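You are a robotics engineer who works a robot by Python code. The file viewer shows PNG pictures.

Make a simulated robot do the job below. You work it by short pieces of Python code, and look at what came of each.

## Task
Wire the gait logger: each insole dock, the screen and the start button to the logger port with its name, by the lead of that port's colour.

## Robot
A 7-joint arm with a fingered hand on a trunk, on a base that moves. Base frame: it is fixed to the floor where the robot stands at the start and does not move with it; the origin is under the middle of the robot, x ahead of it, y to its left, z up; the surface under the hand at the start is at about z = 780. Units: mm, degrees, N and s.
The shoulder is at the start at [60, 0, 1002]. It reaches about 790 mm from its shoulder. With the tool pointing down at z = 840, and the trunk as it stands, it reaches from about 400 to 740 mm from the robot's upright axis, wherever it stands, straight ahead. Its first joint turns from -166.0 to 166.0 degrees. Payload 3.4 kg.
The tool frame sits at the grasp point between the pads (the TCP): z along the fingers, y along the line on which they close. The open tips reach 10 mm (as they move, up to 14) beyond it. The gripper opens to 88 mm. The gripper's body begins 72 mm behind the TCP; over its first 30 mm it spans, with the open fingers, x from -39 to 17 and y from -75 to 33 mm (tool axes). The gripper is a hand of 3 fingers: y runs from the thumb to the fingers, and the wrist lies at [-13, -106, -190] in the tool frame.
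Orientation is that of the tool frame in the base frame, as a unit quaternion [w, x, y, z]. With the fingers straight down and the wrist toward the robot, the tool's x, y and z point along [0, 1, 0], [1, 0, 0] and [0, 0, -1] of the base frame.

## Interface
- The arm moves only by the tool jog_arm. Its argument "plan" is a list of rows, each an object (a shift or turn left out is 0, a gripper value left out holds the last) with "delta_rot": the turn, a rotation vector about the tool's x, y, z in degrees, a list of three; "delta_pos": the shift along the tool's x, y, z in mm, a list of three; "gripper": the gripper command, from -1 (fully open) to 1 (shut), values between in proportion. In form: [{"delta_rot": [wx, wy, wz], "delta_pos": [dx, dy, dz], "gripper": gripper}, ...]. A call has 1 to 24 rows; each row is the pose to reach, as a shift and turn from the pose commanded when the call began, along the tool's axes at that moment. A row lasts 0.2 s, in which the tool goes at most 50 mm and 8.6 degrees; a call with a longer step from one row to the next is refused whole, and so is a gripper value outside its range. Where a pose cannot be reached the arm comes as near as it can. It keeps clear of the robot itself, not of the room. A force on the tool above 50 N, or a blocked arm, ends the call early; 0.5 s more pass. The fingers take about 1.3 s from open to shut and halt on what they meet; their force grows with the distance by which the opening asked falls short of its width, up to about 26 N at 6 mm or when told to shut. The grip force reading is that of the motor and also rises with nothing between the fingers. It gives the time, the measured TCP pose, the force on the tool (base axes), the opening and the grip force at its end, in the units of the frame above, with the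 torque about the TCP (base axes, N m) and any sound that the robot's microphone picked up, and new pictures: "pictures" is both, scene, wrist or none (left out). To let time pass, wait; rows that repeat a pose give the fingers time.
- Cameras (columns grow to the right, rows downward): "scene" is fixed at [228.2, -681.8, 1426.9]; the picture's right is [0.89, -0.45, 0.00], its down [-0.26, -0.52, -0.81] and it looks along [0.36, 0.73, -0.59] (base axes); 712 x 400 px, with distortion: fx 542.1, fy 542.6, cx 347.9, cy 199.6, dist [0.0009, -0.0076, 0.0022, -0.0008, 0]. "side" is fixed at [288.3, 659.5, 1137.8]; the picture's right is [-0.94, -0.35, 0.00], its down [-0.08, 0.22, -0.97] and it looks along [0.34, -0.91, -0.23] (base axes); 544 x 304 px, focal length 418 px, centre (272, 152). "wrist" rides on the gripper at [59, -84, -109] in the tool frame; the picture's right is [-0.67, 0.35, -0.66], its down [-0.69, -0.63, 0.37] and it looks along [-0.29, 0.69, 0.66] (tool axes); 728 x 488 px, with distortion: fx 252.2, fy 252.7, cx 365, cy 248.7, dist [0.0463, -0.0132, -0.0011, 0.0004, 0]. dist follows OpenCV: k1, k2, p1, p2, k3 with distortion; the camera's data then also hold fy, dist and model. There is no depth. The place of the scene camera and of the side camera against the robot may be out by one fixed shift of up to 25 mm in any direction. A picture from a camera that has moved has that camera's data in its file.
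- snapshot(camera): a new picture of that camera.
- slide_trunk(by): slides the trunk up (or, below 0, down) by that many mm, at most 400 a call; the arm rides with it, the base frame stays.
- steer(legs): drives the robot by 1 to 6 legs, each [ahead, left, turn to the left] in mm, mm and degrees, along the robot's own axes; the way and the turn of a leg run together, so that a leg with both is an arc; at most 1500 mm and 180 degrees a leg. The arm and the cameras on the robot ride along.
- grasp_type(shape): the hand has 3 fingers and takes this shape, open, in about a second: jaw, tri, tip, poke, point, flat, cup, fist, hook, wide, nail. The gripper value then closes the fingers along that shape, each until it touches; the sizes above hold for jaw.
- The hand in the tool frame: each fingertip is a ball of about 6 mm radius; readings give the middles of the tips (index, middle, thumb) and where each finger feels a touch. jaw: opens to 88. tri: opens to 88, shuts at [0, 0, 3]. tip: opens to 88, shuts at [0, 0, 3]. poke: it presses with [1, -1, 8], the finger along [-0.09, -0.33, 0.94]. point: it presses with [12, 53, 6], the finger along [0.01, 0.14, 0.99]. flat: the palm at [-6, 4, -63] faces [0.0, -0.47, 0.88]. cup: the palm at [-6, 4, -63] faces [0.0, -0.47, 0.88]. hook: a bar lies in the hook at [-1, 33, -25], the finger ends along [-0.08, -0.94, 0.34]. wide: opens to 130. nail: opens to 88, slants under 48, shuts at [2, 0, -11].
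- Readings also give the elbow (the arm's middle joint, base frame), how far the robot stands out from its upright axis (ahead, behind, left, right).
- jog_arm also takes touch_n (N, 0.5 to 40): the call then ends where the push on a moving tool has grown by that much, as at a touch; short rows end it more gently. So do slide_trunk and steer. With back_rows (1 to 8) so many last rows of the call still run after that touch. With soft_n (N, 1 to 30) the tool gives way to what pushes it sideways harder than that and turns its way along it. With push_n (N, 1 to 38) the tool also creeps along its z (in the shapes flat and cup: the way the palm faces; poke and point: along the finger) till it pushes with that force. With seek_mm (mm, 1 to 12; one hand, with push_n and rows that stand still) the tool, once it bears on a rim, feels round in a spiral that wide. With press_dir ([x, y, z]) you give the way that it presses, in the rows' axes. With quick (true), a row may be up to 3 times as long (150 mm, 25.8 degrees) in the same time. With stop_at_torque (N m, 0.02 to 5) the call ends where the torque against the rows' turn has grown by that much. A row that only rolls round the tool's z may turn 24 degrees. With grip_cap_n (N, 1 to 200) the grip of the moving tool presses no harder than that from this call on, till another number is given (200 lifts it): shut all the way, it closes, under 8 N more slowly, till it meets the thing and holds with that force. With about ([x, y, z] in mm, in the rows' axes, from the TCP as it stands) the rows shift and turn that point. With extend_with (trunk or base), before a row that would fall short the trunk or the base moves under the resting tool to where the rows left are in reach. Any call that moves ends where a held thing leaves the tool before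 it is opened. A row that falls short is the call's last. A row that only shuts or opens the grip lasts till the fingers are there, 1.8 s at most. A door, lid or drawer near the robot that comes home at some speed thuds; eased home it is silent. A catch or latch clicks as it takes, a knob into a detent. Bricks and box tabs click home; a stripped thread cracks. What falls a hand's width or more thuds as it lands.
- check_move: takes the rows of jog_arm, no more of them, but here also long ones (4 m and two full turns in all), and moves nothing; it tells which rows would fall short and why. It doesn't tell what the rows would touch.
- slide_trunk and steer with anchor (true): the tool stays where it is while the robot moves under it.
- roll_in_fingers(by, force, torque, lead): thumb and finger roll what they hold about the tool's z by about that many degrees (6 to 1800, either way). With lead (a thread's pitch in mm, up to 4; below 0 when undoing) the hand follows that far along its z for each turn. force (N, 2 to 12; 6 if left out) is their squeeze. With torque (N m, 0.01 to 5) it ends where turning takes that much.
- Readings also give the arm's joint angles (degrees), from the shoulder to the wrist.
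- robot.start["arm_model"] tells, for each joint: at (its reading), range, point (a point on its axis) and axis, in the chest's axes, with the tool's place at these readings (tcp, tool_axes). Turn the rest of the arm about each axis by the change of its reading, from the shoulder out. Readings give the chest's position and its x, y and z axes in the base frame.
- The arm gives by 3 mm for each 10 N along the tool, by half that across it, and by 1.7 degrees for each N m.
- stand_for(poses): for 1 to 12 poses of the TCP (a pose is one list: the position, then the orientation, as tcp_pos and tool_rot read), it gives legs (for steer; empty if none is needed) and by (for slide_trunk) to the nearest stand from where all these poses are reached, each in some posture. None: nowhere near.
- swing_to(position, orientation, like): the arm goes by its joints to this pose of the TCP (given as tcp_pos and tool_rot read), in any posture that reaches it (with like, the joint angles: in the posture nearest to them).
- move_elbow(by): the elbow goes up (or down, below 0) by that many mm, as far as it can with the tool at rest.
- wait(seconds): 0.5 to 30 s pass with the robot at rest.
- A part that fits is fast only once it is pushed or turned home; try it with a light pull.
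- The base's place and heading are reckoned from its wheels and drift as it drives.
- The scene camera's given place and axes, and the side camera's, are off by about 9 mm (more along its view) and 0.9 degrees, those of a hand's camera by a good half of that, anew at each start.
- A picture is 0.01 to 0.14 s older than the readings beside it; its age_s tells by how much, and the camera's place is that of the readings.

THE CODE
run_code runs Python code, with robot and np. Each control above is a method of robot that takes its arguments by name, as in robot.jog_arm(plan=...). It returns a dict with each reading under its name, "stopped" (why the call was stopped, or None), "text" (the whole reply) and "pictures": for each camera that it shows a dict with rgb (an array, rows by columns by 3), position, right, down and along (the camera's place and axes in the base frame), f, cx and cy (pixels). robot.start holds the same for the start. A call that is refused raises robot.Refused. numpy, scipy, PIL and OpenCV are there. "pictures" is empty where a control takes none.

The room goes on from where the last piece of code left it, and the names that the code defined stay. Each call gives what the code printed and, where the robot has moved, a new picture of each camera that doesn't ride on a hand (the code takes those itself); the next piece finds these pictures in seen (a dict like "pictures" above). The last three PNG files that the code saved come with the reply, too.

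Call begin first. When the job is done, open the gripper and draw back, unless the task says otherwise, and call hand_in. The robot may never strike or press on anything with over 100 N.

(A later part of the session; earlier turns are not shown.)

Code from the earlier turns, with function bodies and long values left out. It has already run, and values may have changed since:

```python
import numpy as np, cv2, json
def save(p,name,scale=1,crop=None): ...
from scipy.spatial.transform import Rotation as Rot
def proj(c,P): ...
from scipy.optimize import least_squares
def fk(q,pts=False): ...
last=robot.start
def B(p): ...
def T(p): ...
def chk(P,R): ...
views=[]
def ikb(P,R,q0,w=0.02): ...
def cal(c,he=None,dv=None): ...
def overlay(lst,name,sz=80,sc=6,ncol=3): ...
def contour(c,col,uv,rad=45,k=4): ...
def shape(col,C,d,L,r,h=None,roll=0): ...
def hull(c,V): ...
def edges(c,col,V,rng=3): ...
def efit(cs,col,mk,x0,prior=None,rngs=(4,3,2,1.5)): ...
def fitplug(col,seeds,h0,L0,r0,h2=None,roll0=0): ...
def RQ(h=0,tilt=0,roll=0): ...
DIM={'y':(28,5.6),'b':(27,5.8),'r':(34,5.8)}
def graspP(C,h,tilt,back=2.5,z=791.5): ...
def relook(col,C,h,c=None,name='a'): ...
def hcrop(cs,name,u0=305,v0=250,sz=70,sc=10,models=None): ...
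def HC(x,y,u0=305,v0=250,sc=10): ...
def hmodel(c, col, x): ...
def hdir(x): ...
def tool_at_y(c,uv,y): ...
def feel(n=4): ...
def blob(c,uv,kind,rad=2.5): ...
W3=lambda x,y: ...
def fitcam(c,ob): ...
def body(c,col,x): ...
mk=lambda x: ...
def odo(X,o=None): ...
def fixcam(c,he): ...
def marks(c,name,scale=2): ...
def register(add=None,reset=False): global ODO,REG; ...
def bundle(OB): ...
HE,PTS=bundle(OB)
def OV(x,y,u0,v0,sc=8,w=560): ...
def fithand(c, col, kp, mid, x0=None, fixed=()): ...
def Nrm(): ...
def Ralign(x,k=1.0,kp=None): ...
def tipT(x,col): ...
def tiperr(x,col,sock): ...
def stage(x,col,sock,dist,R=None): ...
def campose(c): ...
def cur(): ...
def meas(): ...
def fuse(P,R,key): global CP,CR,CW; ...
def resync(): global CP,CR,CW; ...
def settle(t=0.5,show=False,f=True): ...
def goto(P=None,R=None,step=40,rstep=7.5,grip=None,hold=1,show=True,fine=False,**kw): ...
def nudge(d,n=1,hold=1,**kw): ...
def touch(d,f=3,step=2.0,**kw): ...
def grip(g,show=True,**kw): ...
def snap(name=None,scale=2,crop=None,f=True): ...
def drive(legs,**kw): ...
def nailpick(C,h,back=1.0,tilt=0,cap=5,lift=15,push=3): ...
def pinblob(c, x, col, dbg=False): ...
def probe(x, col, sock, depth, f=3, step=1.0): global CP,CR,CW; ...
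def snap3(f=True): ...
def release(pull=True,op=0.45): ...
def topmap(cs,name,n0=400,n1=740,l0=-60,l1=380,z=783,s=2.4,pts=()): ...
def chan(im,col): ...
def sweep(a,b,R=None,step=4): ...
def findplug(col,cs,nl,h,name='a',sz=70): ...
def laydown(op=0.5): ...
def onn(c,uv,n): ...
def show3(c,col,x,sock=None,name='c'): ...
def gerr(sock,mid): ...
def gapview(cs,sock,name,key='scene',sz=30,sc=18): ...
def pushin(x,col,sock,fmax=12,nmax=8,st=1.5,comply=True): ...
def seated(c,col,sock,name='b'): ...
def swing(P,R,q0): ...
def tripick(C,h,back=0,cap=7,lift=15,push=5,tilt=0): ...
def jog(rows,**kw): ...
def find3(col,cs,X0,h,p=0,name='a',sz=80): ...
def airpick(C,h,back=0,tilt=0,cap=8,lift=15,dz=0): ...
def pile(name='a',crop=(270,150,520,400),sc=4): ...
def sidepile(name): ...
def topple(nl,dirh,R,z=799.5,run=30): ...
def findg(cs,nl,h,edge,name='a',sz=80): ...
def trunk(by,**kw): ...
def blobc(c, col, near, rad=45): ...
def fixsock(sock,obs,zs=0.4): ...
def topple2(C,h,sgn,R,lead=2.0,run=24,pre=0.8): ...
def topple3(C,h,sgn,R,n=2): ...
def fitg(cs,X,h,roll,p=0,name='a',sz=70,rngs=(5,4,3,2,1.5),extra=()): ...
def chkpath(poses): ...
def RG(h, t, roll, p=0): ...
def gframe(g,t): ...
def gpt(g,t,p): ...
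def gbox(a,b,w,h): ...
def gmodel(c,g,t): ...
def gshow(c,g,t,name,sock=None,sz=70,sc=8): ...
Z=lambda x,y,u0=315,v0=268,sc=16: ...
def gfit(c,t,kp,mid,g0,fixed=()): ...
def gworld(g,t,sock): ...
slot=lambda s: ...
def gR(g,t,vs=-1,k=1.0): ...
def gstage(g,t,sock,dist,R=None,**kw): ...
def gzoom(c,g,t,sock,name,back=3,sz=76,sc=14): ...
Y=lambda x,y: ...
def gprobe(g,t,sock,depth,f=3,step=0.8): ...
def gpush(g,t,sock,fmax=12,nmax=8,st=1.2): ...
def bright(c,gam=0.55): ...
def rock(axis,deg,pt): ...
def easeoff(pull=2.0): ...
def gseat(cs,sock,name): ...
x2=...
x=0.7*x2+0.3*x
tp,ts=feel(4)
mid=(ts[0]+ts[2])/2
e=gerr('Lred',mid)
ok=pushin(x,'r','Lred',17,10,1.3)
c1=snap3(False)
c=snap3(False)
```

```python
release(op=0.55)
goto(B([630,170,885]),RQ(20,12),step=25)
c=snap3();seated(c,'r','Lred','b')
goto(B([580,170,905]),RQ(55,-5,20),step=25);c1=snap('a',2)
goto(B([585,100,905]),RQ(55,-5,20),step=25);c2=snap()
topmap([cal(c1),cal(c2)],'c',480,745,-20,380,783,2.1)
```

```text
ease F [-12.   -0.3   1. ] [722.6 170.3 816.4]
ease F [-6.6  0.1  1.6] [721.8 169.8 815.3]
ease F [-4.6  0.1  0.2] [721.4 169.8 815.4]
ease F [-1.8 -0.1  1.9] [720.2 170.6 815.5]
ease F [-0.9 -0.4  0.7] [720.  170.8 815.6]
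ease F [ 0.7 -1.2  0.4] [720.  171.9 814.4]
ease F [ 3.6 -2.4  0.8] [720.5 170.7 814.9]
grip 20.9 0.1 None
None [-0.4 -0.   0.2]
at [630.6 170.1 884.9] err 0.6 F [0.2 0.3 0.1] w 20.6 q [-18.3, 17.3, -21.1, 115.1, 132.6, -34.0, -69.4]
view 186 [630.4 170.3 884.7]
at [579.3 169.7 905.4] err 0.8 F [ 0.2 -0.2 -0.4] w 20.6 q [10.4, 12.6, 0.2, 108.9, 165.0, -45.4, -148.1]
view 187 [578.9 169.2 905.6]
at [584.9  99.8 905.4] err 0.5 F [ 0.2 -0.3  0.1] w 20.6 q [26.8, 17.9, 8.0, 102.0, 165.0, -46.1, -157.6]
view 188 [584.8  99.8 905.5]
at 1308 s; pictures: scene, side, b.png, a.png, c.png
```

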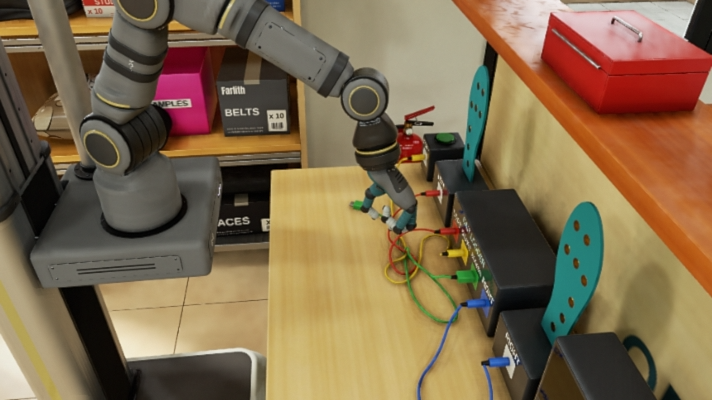

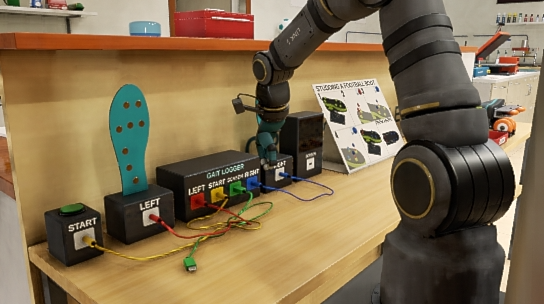

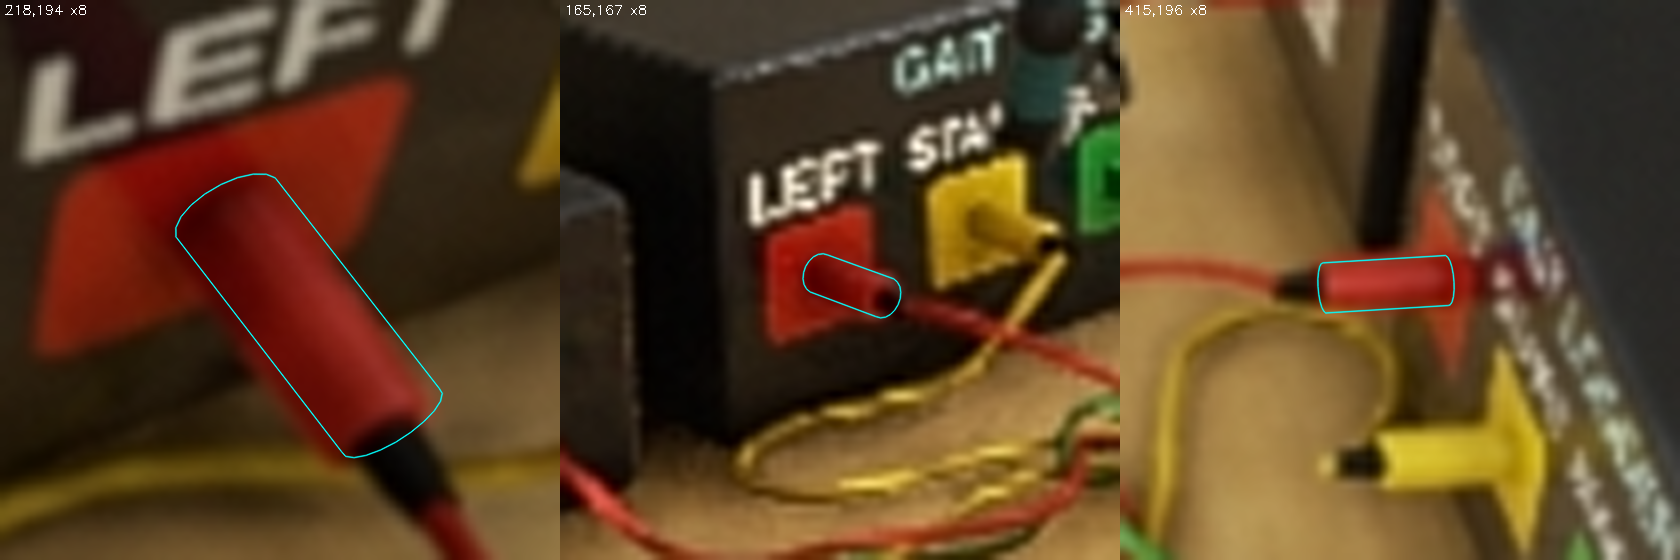

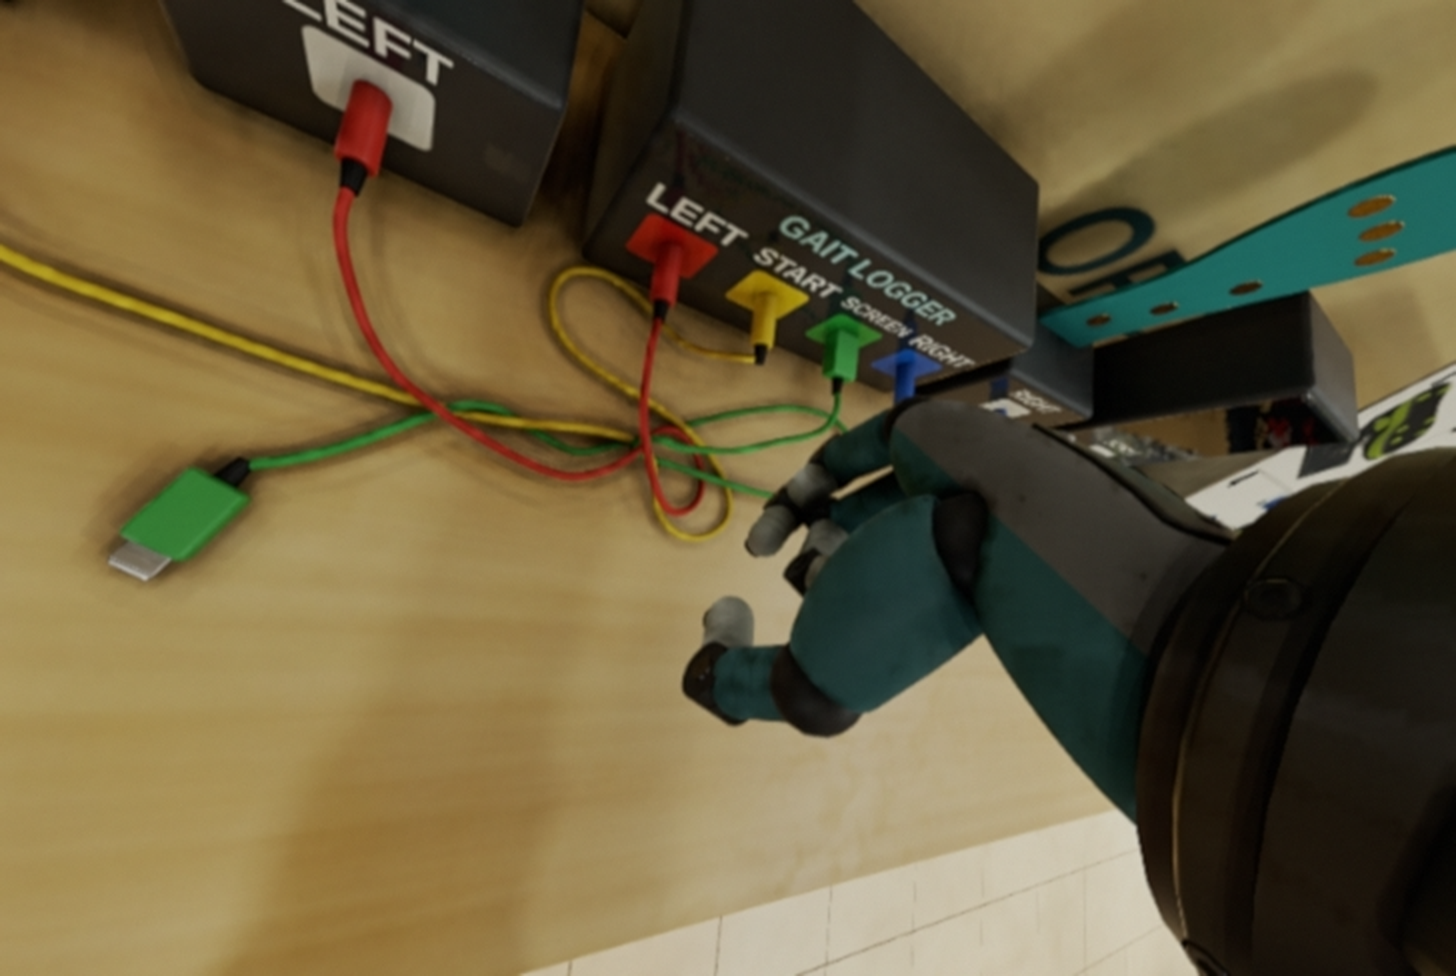

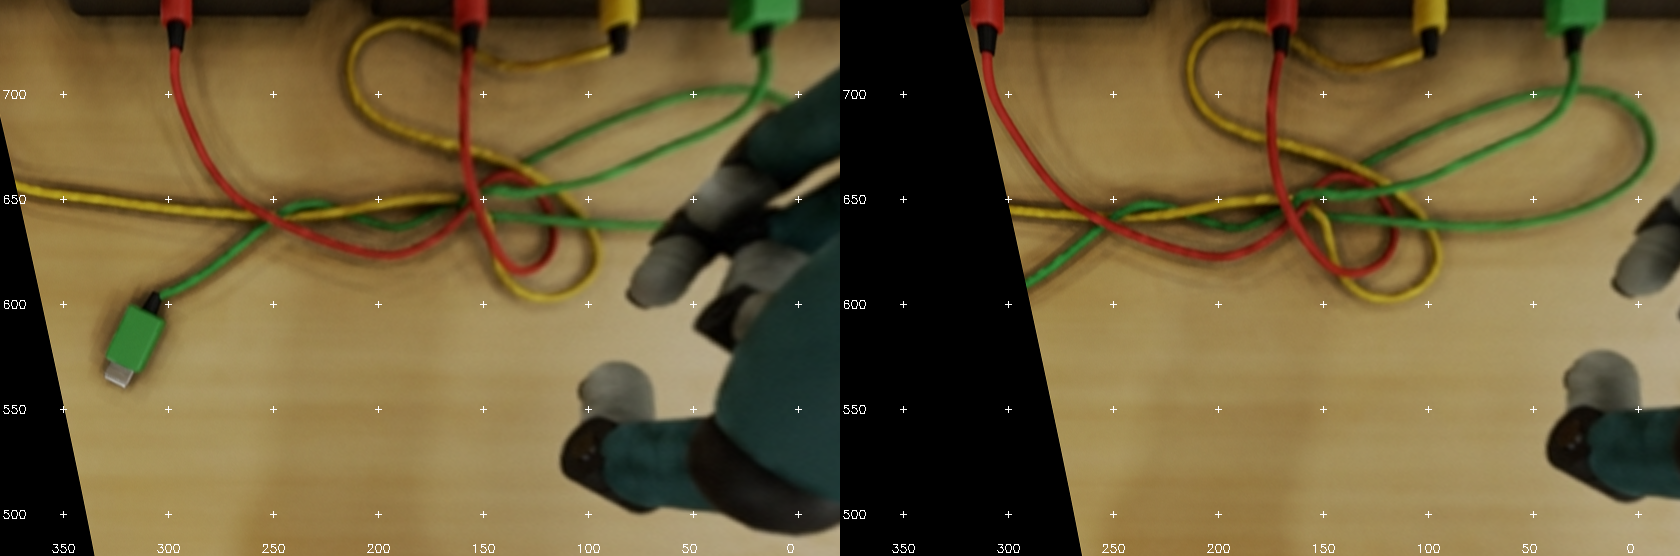

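```python
import inspect
print(DIM, {k:T(v).tolist() for k,v in PTS.items()})
c=robot.snapshot(camera='scene')['pictures']['scene'];save(c,'a',2)
```

```text
{'y': (28.5, 5.6), 'b': (28, 5.5), 'r': (28, 5.6), 'g': (27.5, 16.3, 10.6)} {'L1': [783.5286057123759, 288.8963933555336, 890.4695259018958], 'L2': [783.9893793967805, 300.9720976580558, 920.6895082072009], 'L3': [783.5755176202387, 306.8368752428366, 955.8510227839266], 'L4': [783.613283343637, 315.92608231172625, 1000.9069511513494], 'L5': [783.9973635709697, 291.8744406563246, 1005.9839862199008], 'L6': [783.4156957717624, 267.02669581217293, 1005.8786164992916], 'L7': [783.6803735332322, 296.98150457762796, 1046.0733016343695], 'L8': [784.0405688367363, 270.8629725059344, 1046.1144210007126], 'LEFT': [736.9575595777154, 289.0693391854304, 824.4951299377143], 'Lblu': [735.2103674705327, -3.087407974886778, 824.8999999999999], 'Lgrn': [734.9653899344895, 54.971821891804254, 824.9870751492535], 'Lred': [736.3802645272751, 170.90530383042756, 824.9257451955519], 'Lyel': [735.4256613145868, 113.33124054041721, 825.0350189428818], 'R1': [780.923338019228, -110.94498248735817, 891.3754798151566], 'R2': [781.5667664311553, -122.74770647317855, 921.2993490147406], 'R3': [782.0339826220388, -129.56555892951903, 956.0901314692161], 'R4': [782.1655266899538, -89.3459136316244, 1006.2757164614796], 'R5': [781.8251743024781, -114.28167924821221, 1006.3896578075642], 'R6': [781.6386771638867, -138.14637976633082, 1001.2997891305487], 'R8': [782.5303643745666, -119.7934839441709, 1046.5892164556353], 'RIGHT': [734.7015960468362, -111.3562885721998, 824.5860832720135], 'START': [735.4189867054442, 424.45536606053514, 825.4290837784127], 'SCREEN': [734.0088499081688, -252.79334774314177, 824.9999999999999]}
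at 1308 s; pictures: a.png
```

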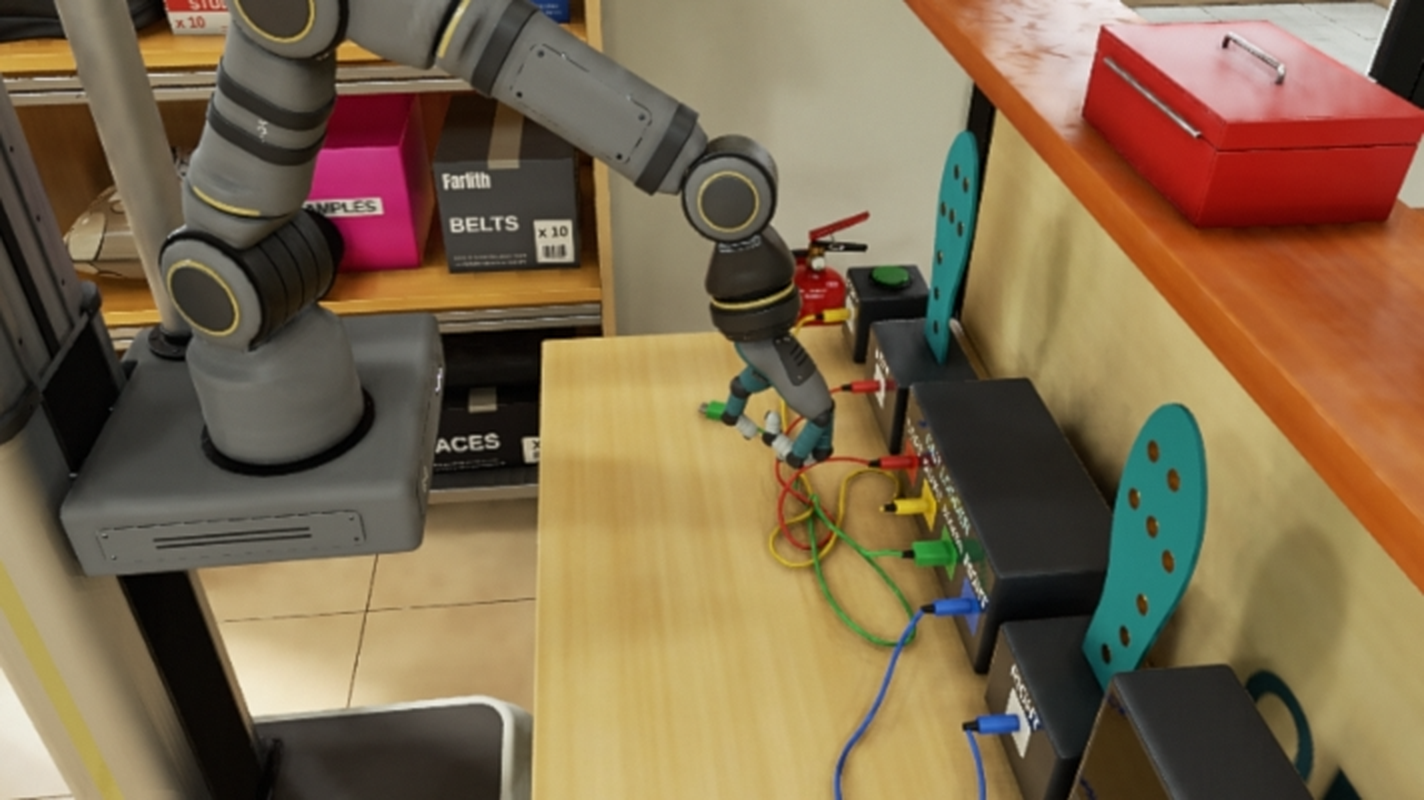

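```python
print(last['joint angles'],T(last['chest position']))
P=B([583,300,900]);R=RQ(157,20)
for q0 in ([30,15,10,120,20,30,-40],[0,0,0,125,-30,20,50],[10,10,0,120,0,40,-40]):
    q,e=ikb(P,R,q0,w=0.05);print(q,e)
    for h in (157,120,90,45,0):
        for z in (800,):
            q,e=ikb(B([583,300,z]),RQ(h,20),q,w=0.05);print('  ',h,q,round(e,2))
```

```text
[26.8, 17.9, 8.0, 102.0, 165.0, -46.1, -157.6] [ 124.1  254.8 1007.6]
[ 34.5  32.7  29.8  94.2  27.6  66.5 -81.1] 0.0006667593945525266
   157 [ 32.7  45.6  27.5  95.3  25.9  55.1 -88.3] 0.0
   120 [ 43.7  34.6  34.4 118.2  51.   26.  -85. ] 0.0
   90 [ 66.7  43.4  63.1 132.5  46.5 -12.4 -64.1] 0.0
   45 [ 50.1  42.7  65.4 136.5  61.7 -54.2 -26.3] 0.0
   0 [ 28.7  52.6  61.5 117.6  89.6 -84.7  -2.6] 0.0
[  -3.5   30.7  -18.6   94.2 -129.2  -77.2   85.1] 0.0017730277686249787
   157 [  -1.1   43.   -15.6   95.3 -123.7  -68.5   74.4] 0.0
   120 [ -2.6  30.5 -16.5 118.2 -99.8 -45.6  79.9] 0.0
   90 [-11.8  22.5 -18.7 132.5 -63.6 -27.7  73.4] 0.0
   45 [-72.8  37.3 -60.8 136.5 -18.4  -8.3  97.8] 0.0
   0 [-76.3  49.6 -58.6 117.6  -1.2  34.6 126.3] 0.0
[ 27.5  31.   20.7  94.2  32.7  68.2 -84.4] 0.0007335962915391256
   157 [ 26.7  43.7  19.7  95.3  32.5  57.1 -92.5] 0.0
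   120 [ 34.6  31.8  24.3 118.2  60.1  30.1 -91. ] 0.0
   90 [  17.    21.7   10.8  132.5  120.5   19.5 -117.6] 0.0
   45 [ 14.1  21.6  28.  136.5  65.  -32.4 -10.6] 0.0
   0 [  5.8  34.9  33.9 117.6 106.6 -64.6  -5.6] 0.0
at 1308 s; pictures: none, as the robot has not moved
```

```python
P1=B([500,160,940])
print(chk(P1,cur()[1]))
r=goto(P1,None,step=30)
```

```text
every row is in reach
fingertips at the last pose, as now bent (base frame): [[539.0, -41.0, 944.0], [529.0, -38.0, 978.0], [522.0, -16.0, 955.0]]
at [499.7 160.6 939.8] err 0.7 F [ 0.1 -0.3 -0.1] w 20.6 q [105.8, 33.5, 106.3, 123.6, 128.4, -64.2, -124.3]
at 1311 s; pictures: scene, side
```

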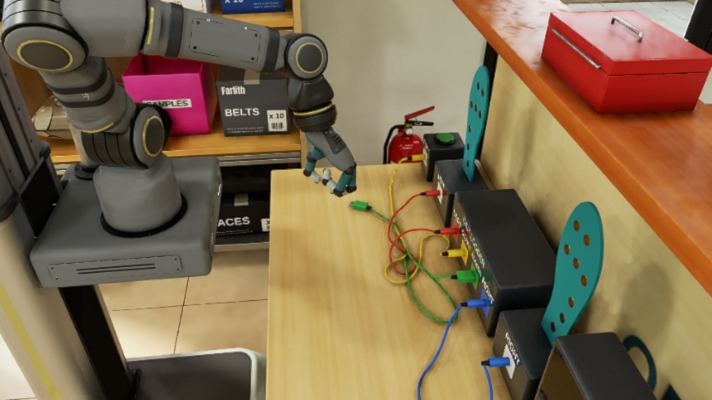

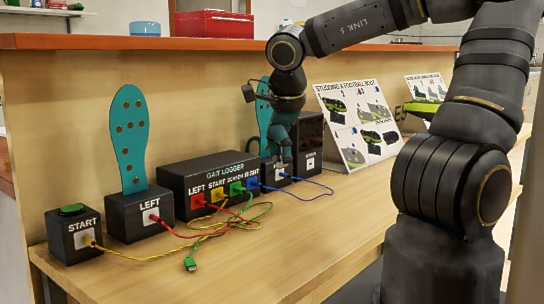

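```python
P=B([520,250,950]);R=RQ(130,10)
q,e=ikb(P,R,[30,15,10,120,40,40,-80],w=0.05);print(q,e)
```

```text
[ 30.   -3.1   8.7 125.   46.3  56.  -83.8] 0.00022199643455864953
at 1311 s; pictures: none, as the robot has not moved
```

```python
def swpath(q1,n=8):
    q0=np.array(last['joint angles']);C=np.array(last['chest axes']).T;c=np.array(last['chest position'])
    for s in np.linspace(0,1,n+1):
        P,R,J=fk(q0+(q1-q0)*s,True);w=lambda p:T(C@p+c).round(0)
        print(round(s,2),'tcp',w(P),'cam',w(P+R@[85,-84,-109]),'wrist',w(J[5]),'elbow',w(J[3]))
swpath(q)
```

```text
0.0 tcp [502. 160. 939.] cam [ 520.  263. 1063.] wrist [ 477.  183. 1154.] elbow [ 181.  115. 1231.]
0.12 tcp [553. 148. 915.] cam [ 544.  261. 1031.] wrist [ 491.  185. 1121.] elbow [ 207.  128. 1237.]
0.25 tcp [595. 147. 904.] cam [ 555.  263. 1009.] wrist [ 499.  186. 1095.] elbow [ 227.  145. 1243.]
0.38 tcp [625. 157. 902.] cam [554. 267. 997.] wrist [ 501.  183. 1079.] elbow [ 240.  165. 1249.]
0.5 tcp [640. 177. 907.] cam [541. 271. 995.] wrist [ 500.  178. 1074.] elbow [ 245.  186. 1255.]
0.62 tcp [636. 203. 914.] cam [ 519.  272. 1002.] wrist [ 497.  171. 1079.] elbow [ 245.  206. 1260.]
0.75 tcp [613. 226. 924.] cam [ 488.  268. 1017.] wrist [ 491.  164. 1092.] elbow [ 237.  225. 1264.]
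0.88 tcp [573. 243. 935.] cam [ 452.  259. 1041.] wrist [ 481.  156. 1112.] elbow [ 224.  239. 1268.]
1.0 tcp [520. 250. 950.] cam [ 414.  246. 1072.] wrist [ 468.  147. 1135.] elbow [ 206.  249. 1270.]
at 1311 s; pictures: none, as the robot has not moved
```

```python
swing(P,R,q)
grip(0.35)
r=goto(B([590,300,890]),RQ(157,10),step=30)
c=snap3();print(len(views)-1)
save(c,'a',2)
topmap([cal(c)],'b',n0=450,n1=760,l0=0,l1=450,z=784)
```

```text
like [ 30.   -3.1   8.7 125.   46.3  56.  -83.8] 0.0
None [27.9, -2.7, 6.6, 124.5, 46.0, 56.3, -83.4]
grip 28.3 0.1 None
at [590.9 298.6 889.7] err 1.6 F [ 0.2  0.1 -0.1] w 28.4 q [20.4, 25.6, 12.0, 100.5, 38.6, 60.1, -94.0]
view 189 [591.3 298.3 889.7]
189
at 1319 s; pictures: scene, side, a.png, b.png
```

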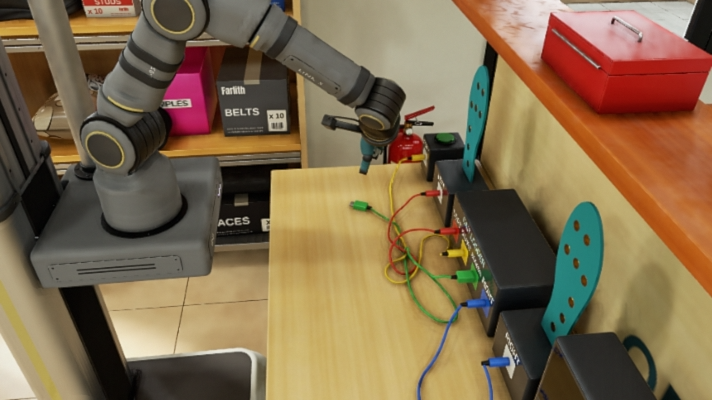

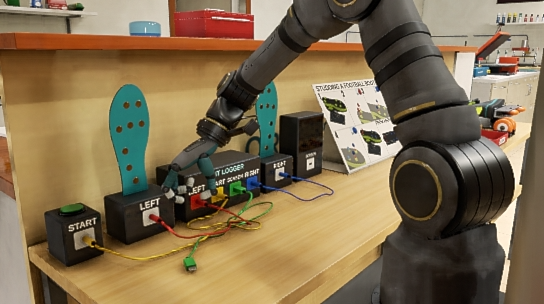

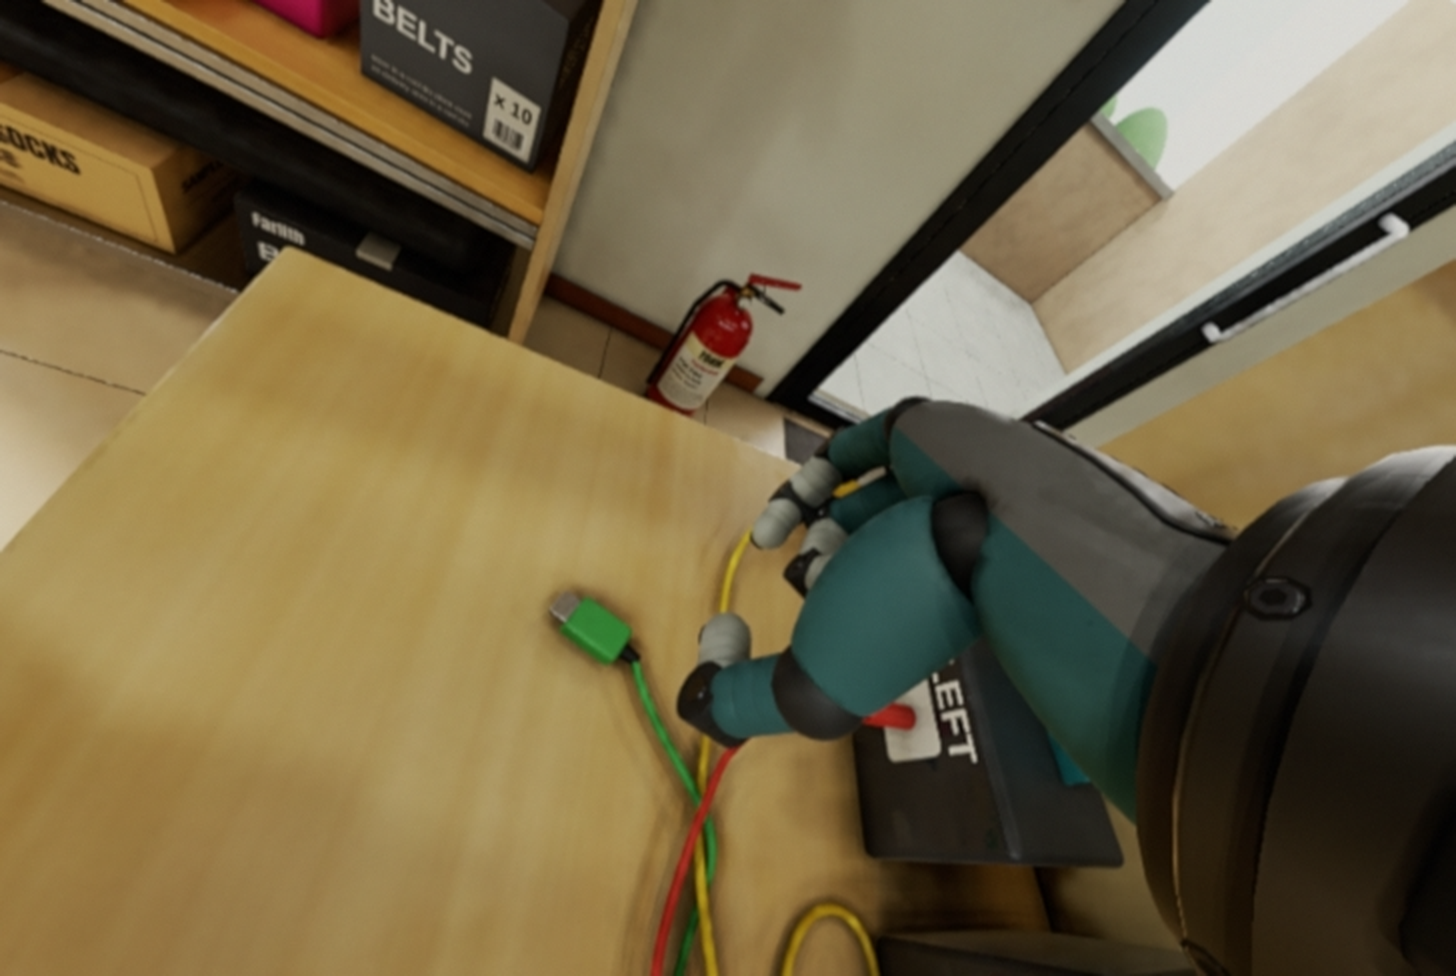

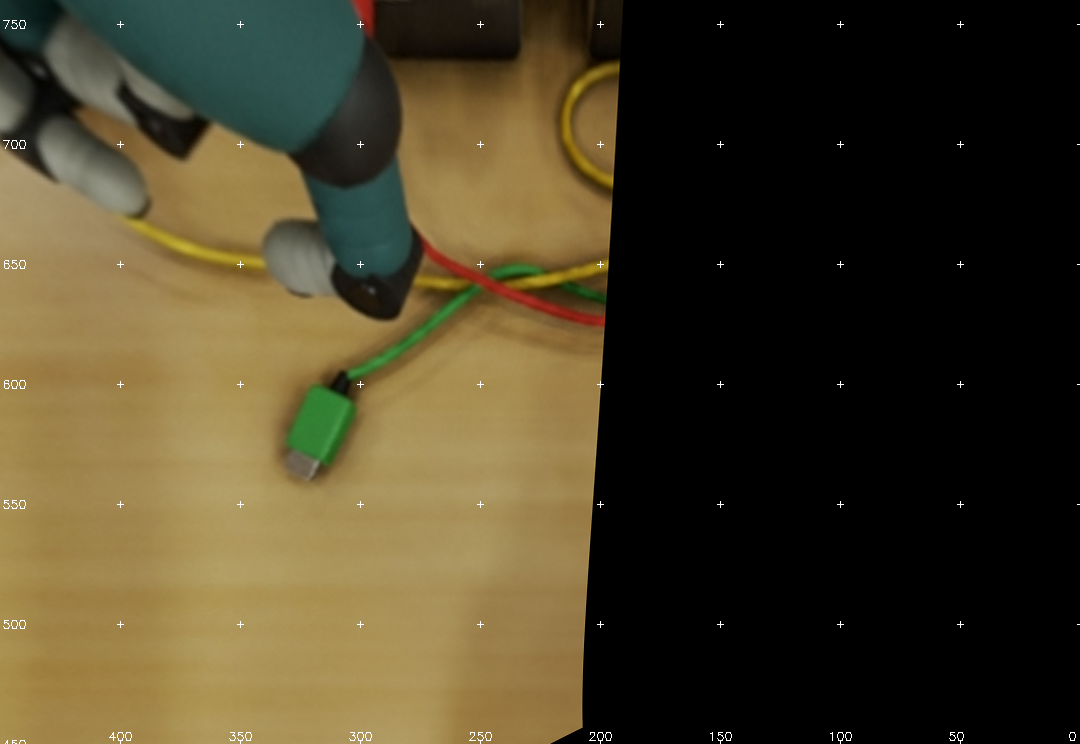

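```python
r=goto(B([585,315,835]),RQ(157,20),step=20)
c2=snap3()
C,h=findg([c,c2],(583,316),157,False,'a',sz=70)
```

```text
at [585.5 315.1 834.8] err 0.6 F [-0.2  0.1 -0.1] w 28.4 q [19.1, 37.8, 12.2, 95.7, 38.6, 61.7, -92.0]
view 190 [585.3 315.  834.9]
plug [582.8 315.1 785.9] 154.2 0.22
at 1321 s; pictures: scene, side, a.png
```

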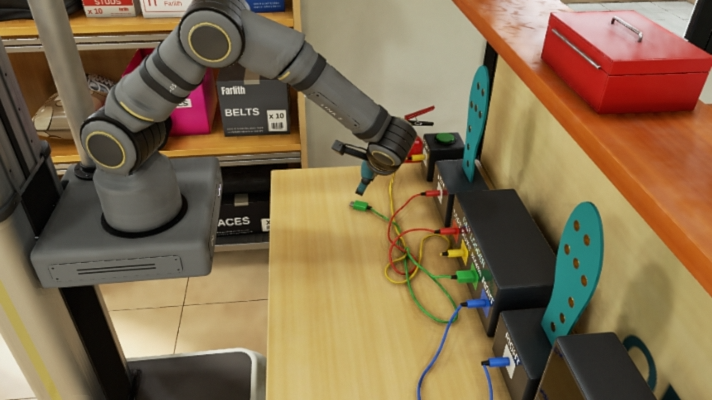

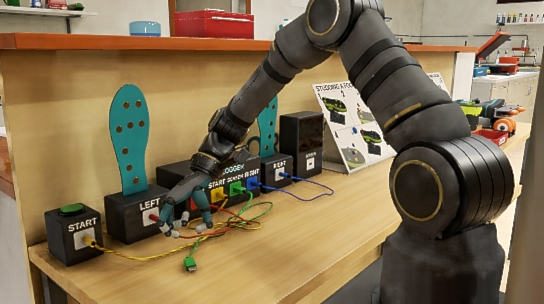

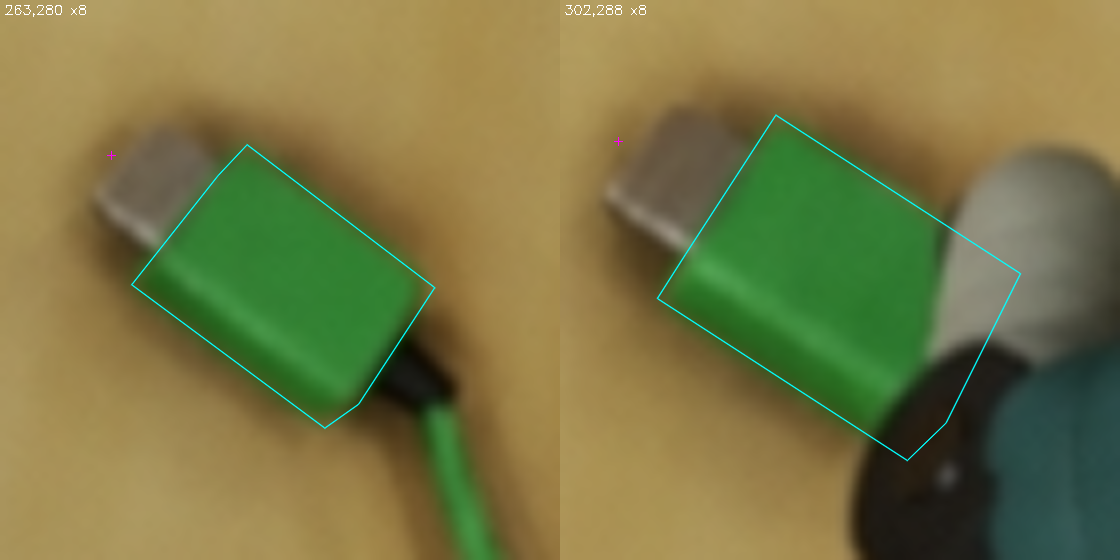

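```python
nailpick(C,h,back=2.5,tilt=20,cap=5,lift=15)
grip(1,grip_cap_n=13)
c=snap3();save(c,'a',4,(260,230,440,400))
print(last['fingertips'],last.get('touch'),last['gripper_width'])
```

```text
at [583.2 314.9 782.8] err 0.3 F [-0.   0.2 -0.2] w 28.4 q [19.9, 43.9, 12.7, 97.3, 40.8, 54.6, -96.2]
touch [583.7 314.9 776.5] F [1.  0.3 1.6] stop stopped in row 10: the force on the tool changed by as much 
[583.2 315.2 776.6] [[0.4, 19.6, -9.9], [-7.1, -3.3, -40.3], [0.8, -20.6, -10.3]] [None, [-8.6, 7.3, -19.0], None]
[583.6 314.6 774.6] [[1.5, 12.3, -10.2], [-8.4, -2.2, -43.7], [2.4, -15.1, -11.5]] [[1.3, 7.6, -8.7], None, [1.6, -10.5, -9.9]] 14.3
at [582.4 314.9 790.4] err 1.4 F [0.1 0.2 0.1] w 13.3 q [20.1, 42.8, 12.9, 97.7, 40.6, 55.0, -95.6]
[[1.5, 12.3, -10.2], [-8.2, -2.1, -46.2], [2.4, -15.1, -11.5]] [[1.9, 8.2, -10.3], None, [2.2, -10.4, -11.1]]
grip 13.2 5.0 None
view 191 [581.9 315.  789.7]
[[1.5, 10.9, -10.8], [-7.8, -1.6, -49.3], [2.4, -15.1, -11.5]] [[0.5, 7.7, -8.1], None, [0.7, -10.6, -10.3]] 13.2
at 1330 s; pictures: scene, side, a.png
```

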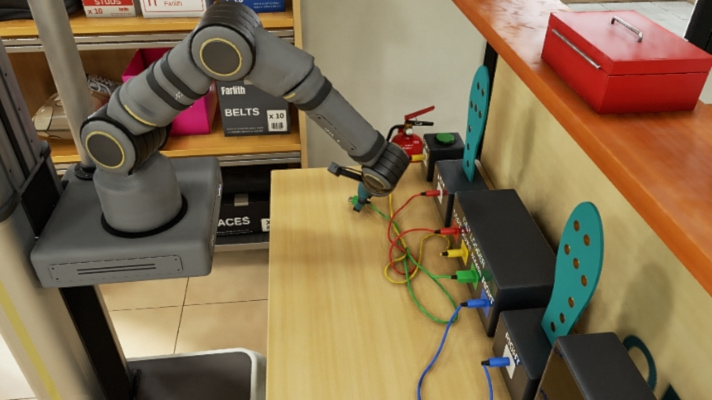

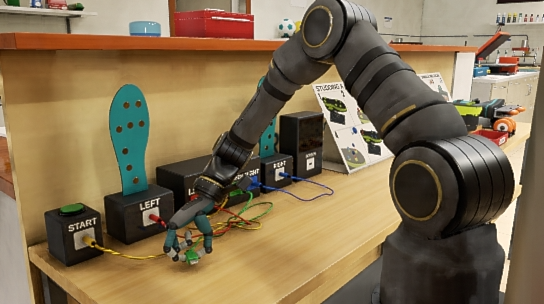

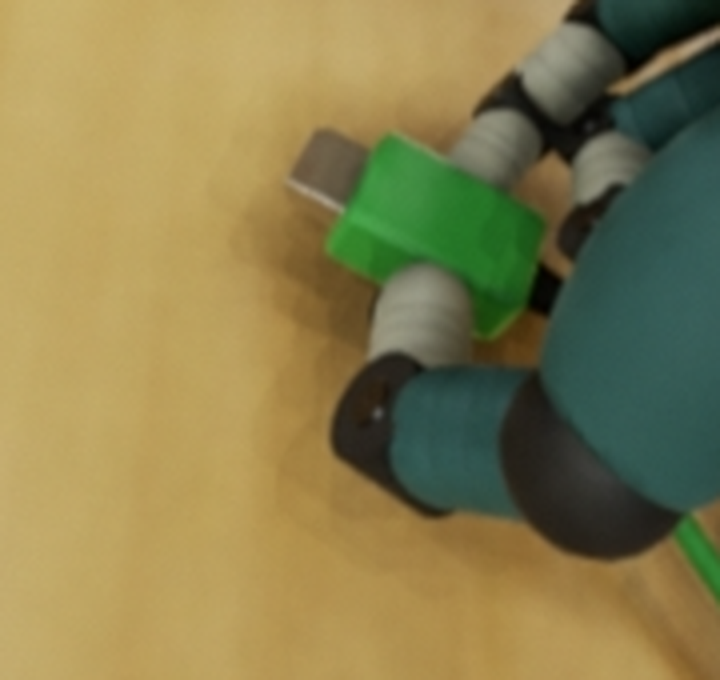

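```python
def gframe(g,t):
    t=np.radians(t);d=np.array([np.cos(t),0,np.sin(t)]);v=np.array([0,-1.,0])
    N=np.c_[d,v,np.cross(d,v)];return N@Rot.from_rotvec(np.radians(g[3:6])).as_matrix()
def gfit(c,t,kp,g0,fixed=(),wm=0.4):
    ft=np.array(c.get('tips',last['fingertips']));mid=(ft[0]+ft[2])/2
    def f(g):
        r=[(proj(cal(c),c['P']+c['R']@gpt(g,t,p)[0])[0]-uv)/sg for p,uv,sg in kp]
        r+=[(proj(c[k],c['P']+c['R']@gpt(g,t,p)[0])[0]-uv)/sg for k,p,uv,sg in fixed]
        m=(mid-g[:3])@gframe(g,t)
        return np.r_[np.concatenate(r),m[1]/wm,m[2]/2.5,g[3:]/12]
    s=least_squares(f,g0);g=s.x;print('g',g.round(1),'mid in plug',((mid-g[:3])@gframe(g,t)).round(1),'res',s.fun.round(1).tolist());return g
t=20
g=np.r_[np.array([2,-2,-11.])+16*np.array([np.cos(np.radians(t)),0,np.sin(np.radians(t))]),0,0,0]
gshow(c,g,t,'a')
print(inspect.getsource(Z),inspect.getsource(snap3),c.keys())
```

```text
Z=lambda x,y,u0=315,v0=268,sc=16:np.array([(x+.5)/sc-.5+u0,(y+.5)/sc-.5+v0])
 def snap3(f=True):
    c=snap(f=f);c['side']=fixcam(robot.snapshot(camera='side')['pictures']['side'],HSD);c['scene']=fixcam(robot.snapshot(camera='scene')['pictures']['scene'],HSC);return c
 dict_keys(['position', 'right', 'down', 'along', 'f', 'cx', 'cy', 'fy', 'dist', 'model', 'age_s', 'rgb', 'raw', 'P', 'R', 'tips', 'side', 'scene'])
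at 1330 s; pictures: a.png
```

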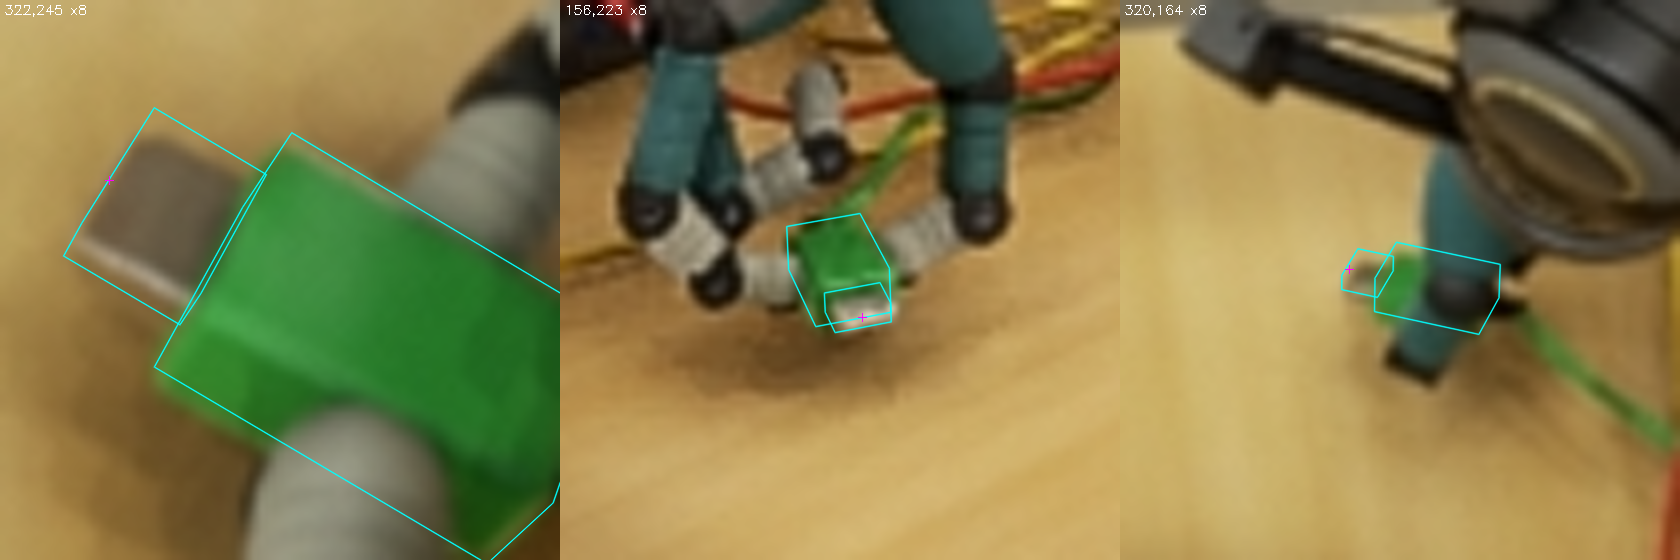

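```python
def carry(nlz,h,tilt=20,f=2.0,step=10):
    r=goto(B(nlz),RQ(h,tilt),step=step,rstep=4,touch_n=f)
    print(last['fingertips'],last['gripper_width']);return r
print(chkpath([(B([560,280,815]),RQ(165,20)),(B([545,220,820]),RQ(180,15)),(B([545,150,820]),RQ(190,15))]))
r=carry([560,280,815],165)
if not r['stopped']: r=carry([545,220,820],180,15)
pile('a')
```

```text
every row is in reach
fingertips at the last pose, as now bent (base frame): [[564.0, -42.0, 831.0], [581.0, -59.0, 866.0], [560.0, -68.0, 833.0]]
at [559.3 280.  814.8] err 0.8 F [ 0.6  0.1 -0.2] w 13.2 q [22.8, 39.6, 11.8, 96.9, 33.8, 65.4, -100.3]
[[1.5, 10.9, -10.8], [-7.8, -1.6, -49.3], [2.4, -15.1, -11.5]] 13.2
at [544.5 220.6 820.1] err 0.7 F [0.2 0.  0.2] w 13.2 q [27.5, 40.0, 11.2, 93.7, 25.1, 73.5, -114.8]
[[1.5, 10.9, -10.8], [-7.8, -1.6, -49.3], [2.4, -15.1, -11.5]] 13.2
at 1337 s; pictures: scene, side, a.png
```

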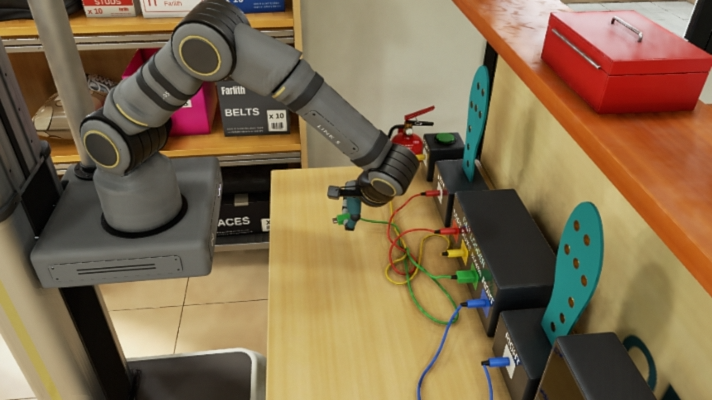

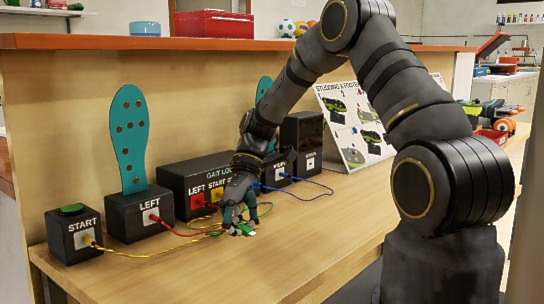

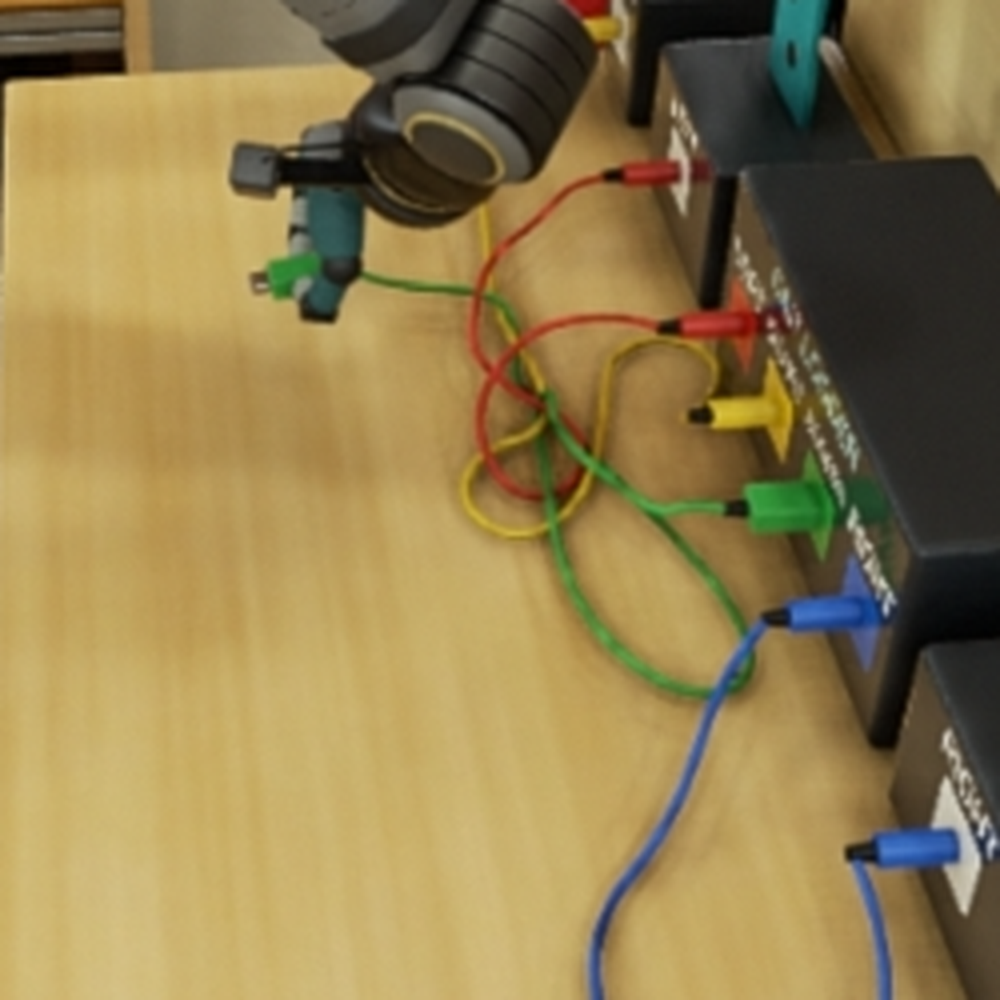

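```python
print(chkpath([(B([545,140,820]),RQ(195,10)),(B([545,70,820]),RQ(205,5))]))
r=carry([545,140,820],195,10)
pile('a')
```

```text
every row is in reach
fingertips at the last pose, as now bent (base frame): [[533.0, -118.0, 831.0], [547.0, -130.0, 869.0], [535.0, -144.0, 833.0]]
at [545.2 139.7 819.5] err 0.6 F [ 0.3 -0.  -0.5] w 13.2 q [32.8, 46.3, 10.1, 81.1, 15.5, 84.2, -131.0]
[[1.5, 10.9, -10.8], [-7.8, -1.6, -49.3], [2.4, -15.1, -11.5]] 13.2
at 1341 s; pictures: scene, side, a.png
```

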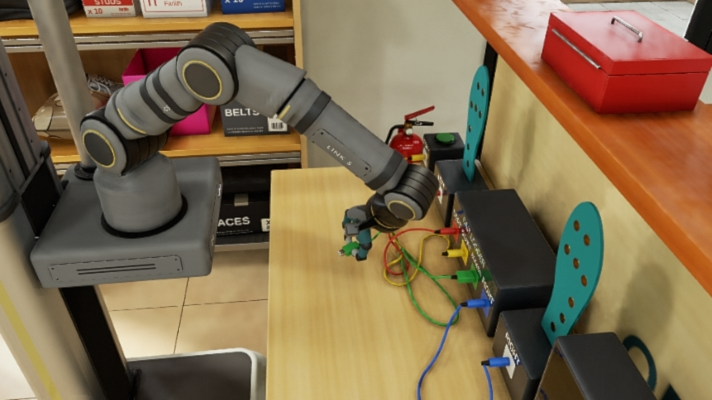

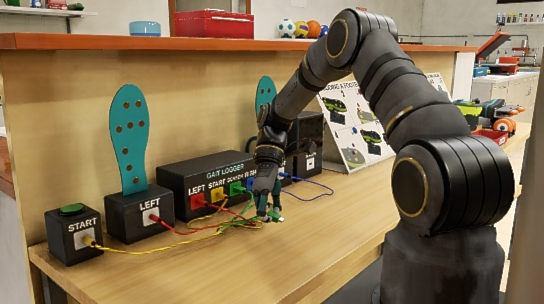

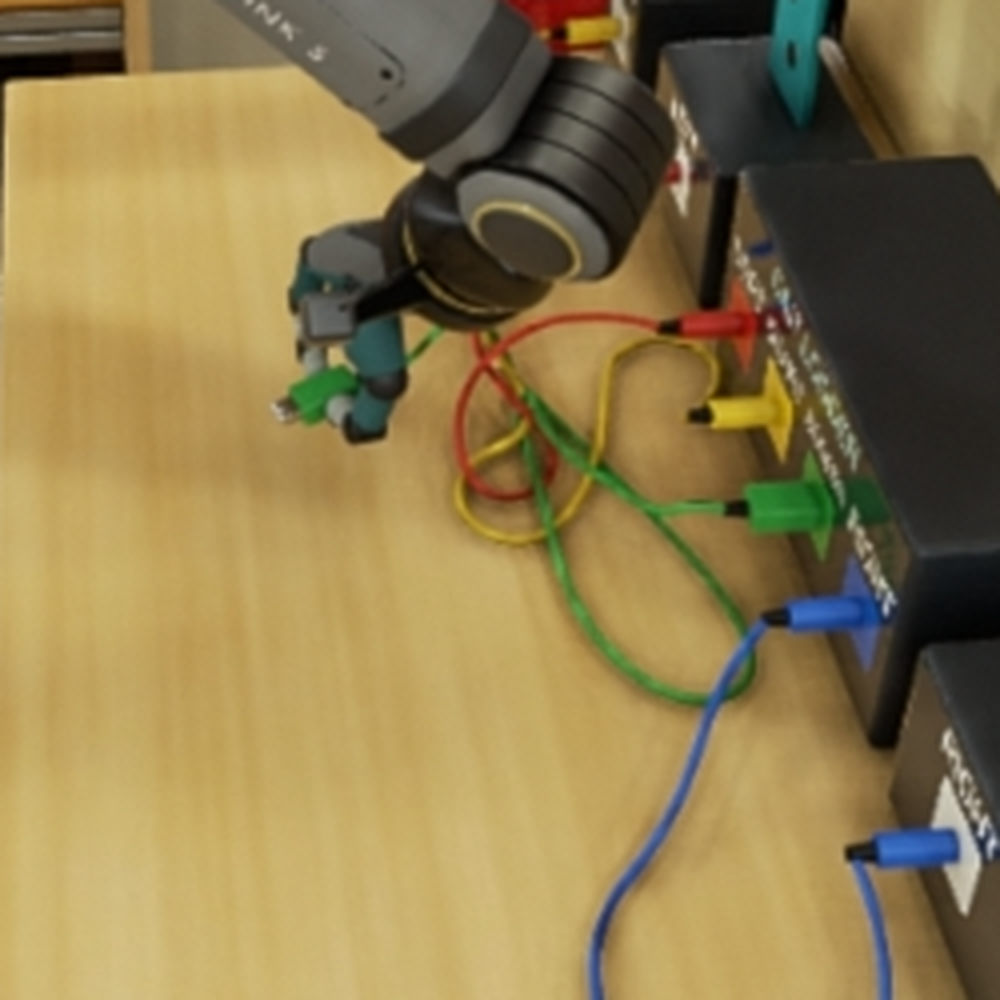

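```python
r=drive([[0,-90,0]],touch_n=2.0)
print(T(cur()[0]),T(last['mean force']),last['fingertips'],last['gripper_width'])
pile('a')
```

```text
None [177.8, 109.8, -20.6] [ 125.4  165.2 1006.4] [549.0, 276.0, 278.0, 279.0]
[546.6  48.4 819.4] [0.2 0.5 0.1] [[1.5, 10.9, -10.8], [-7.8, -1.6, -49.3], [2.4, -15.1, -11.5]] 13.2
at 1344 s; pictures: scene, side, a.png
```

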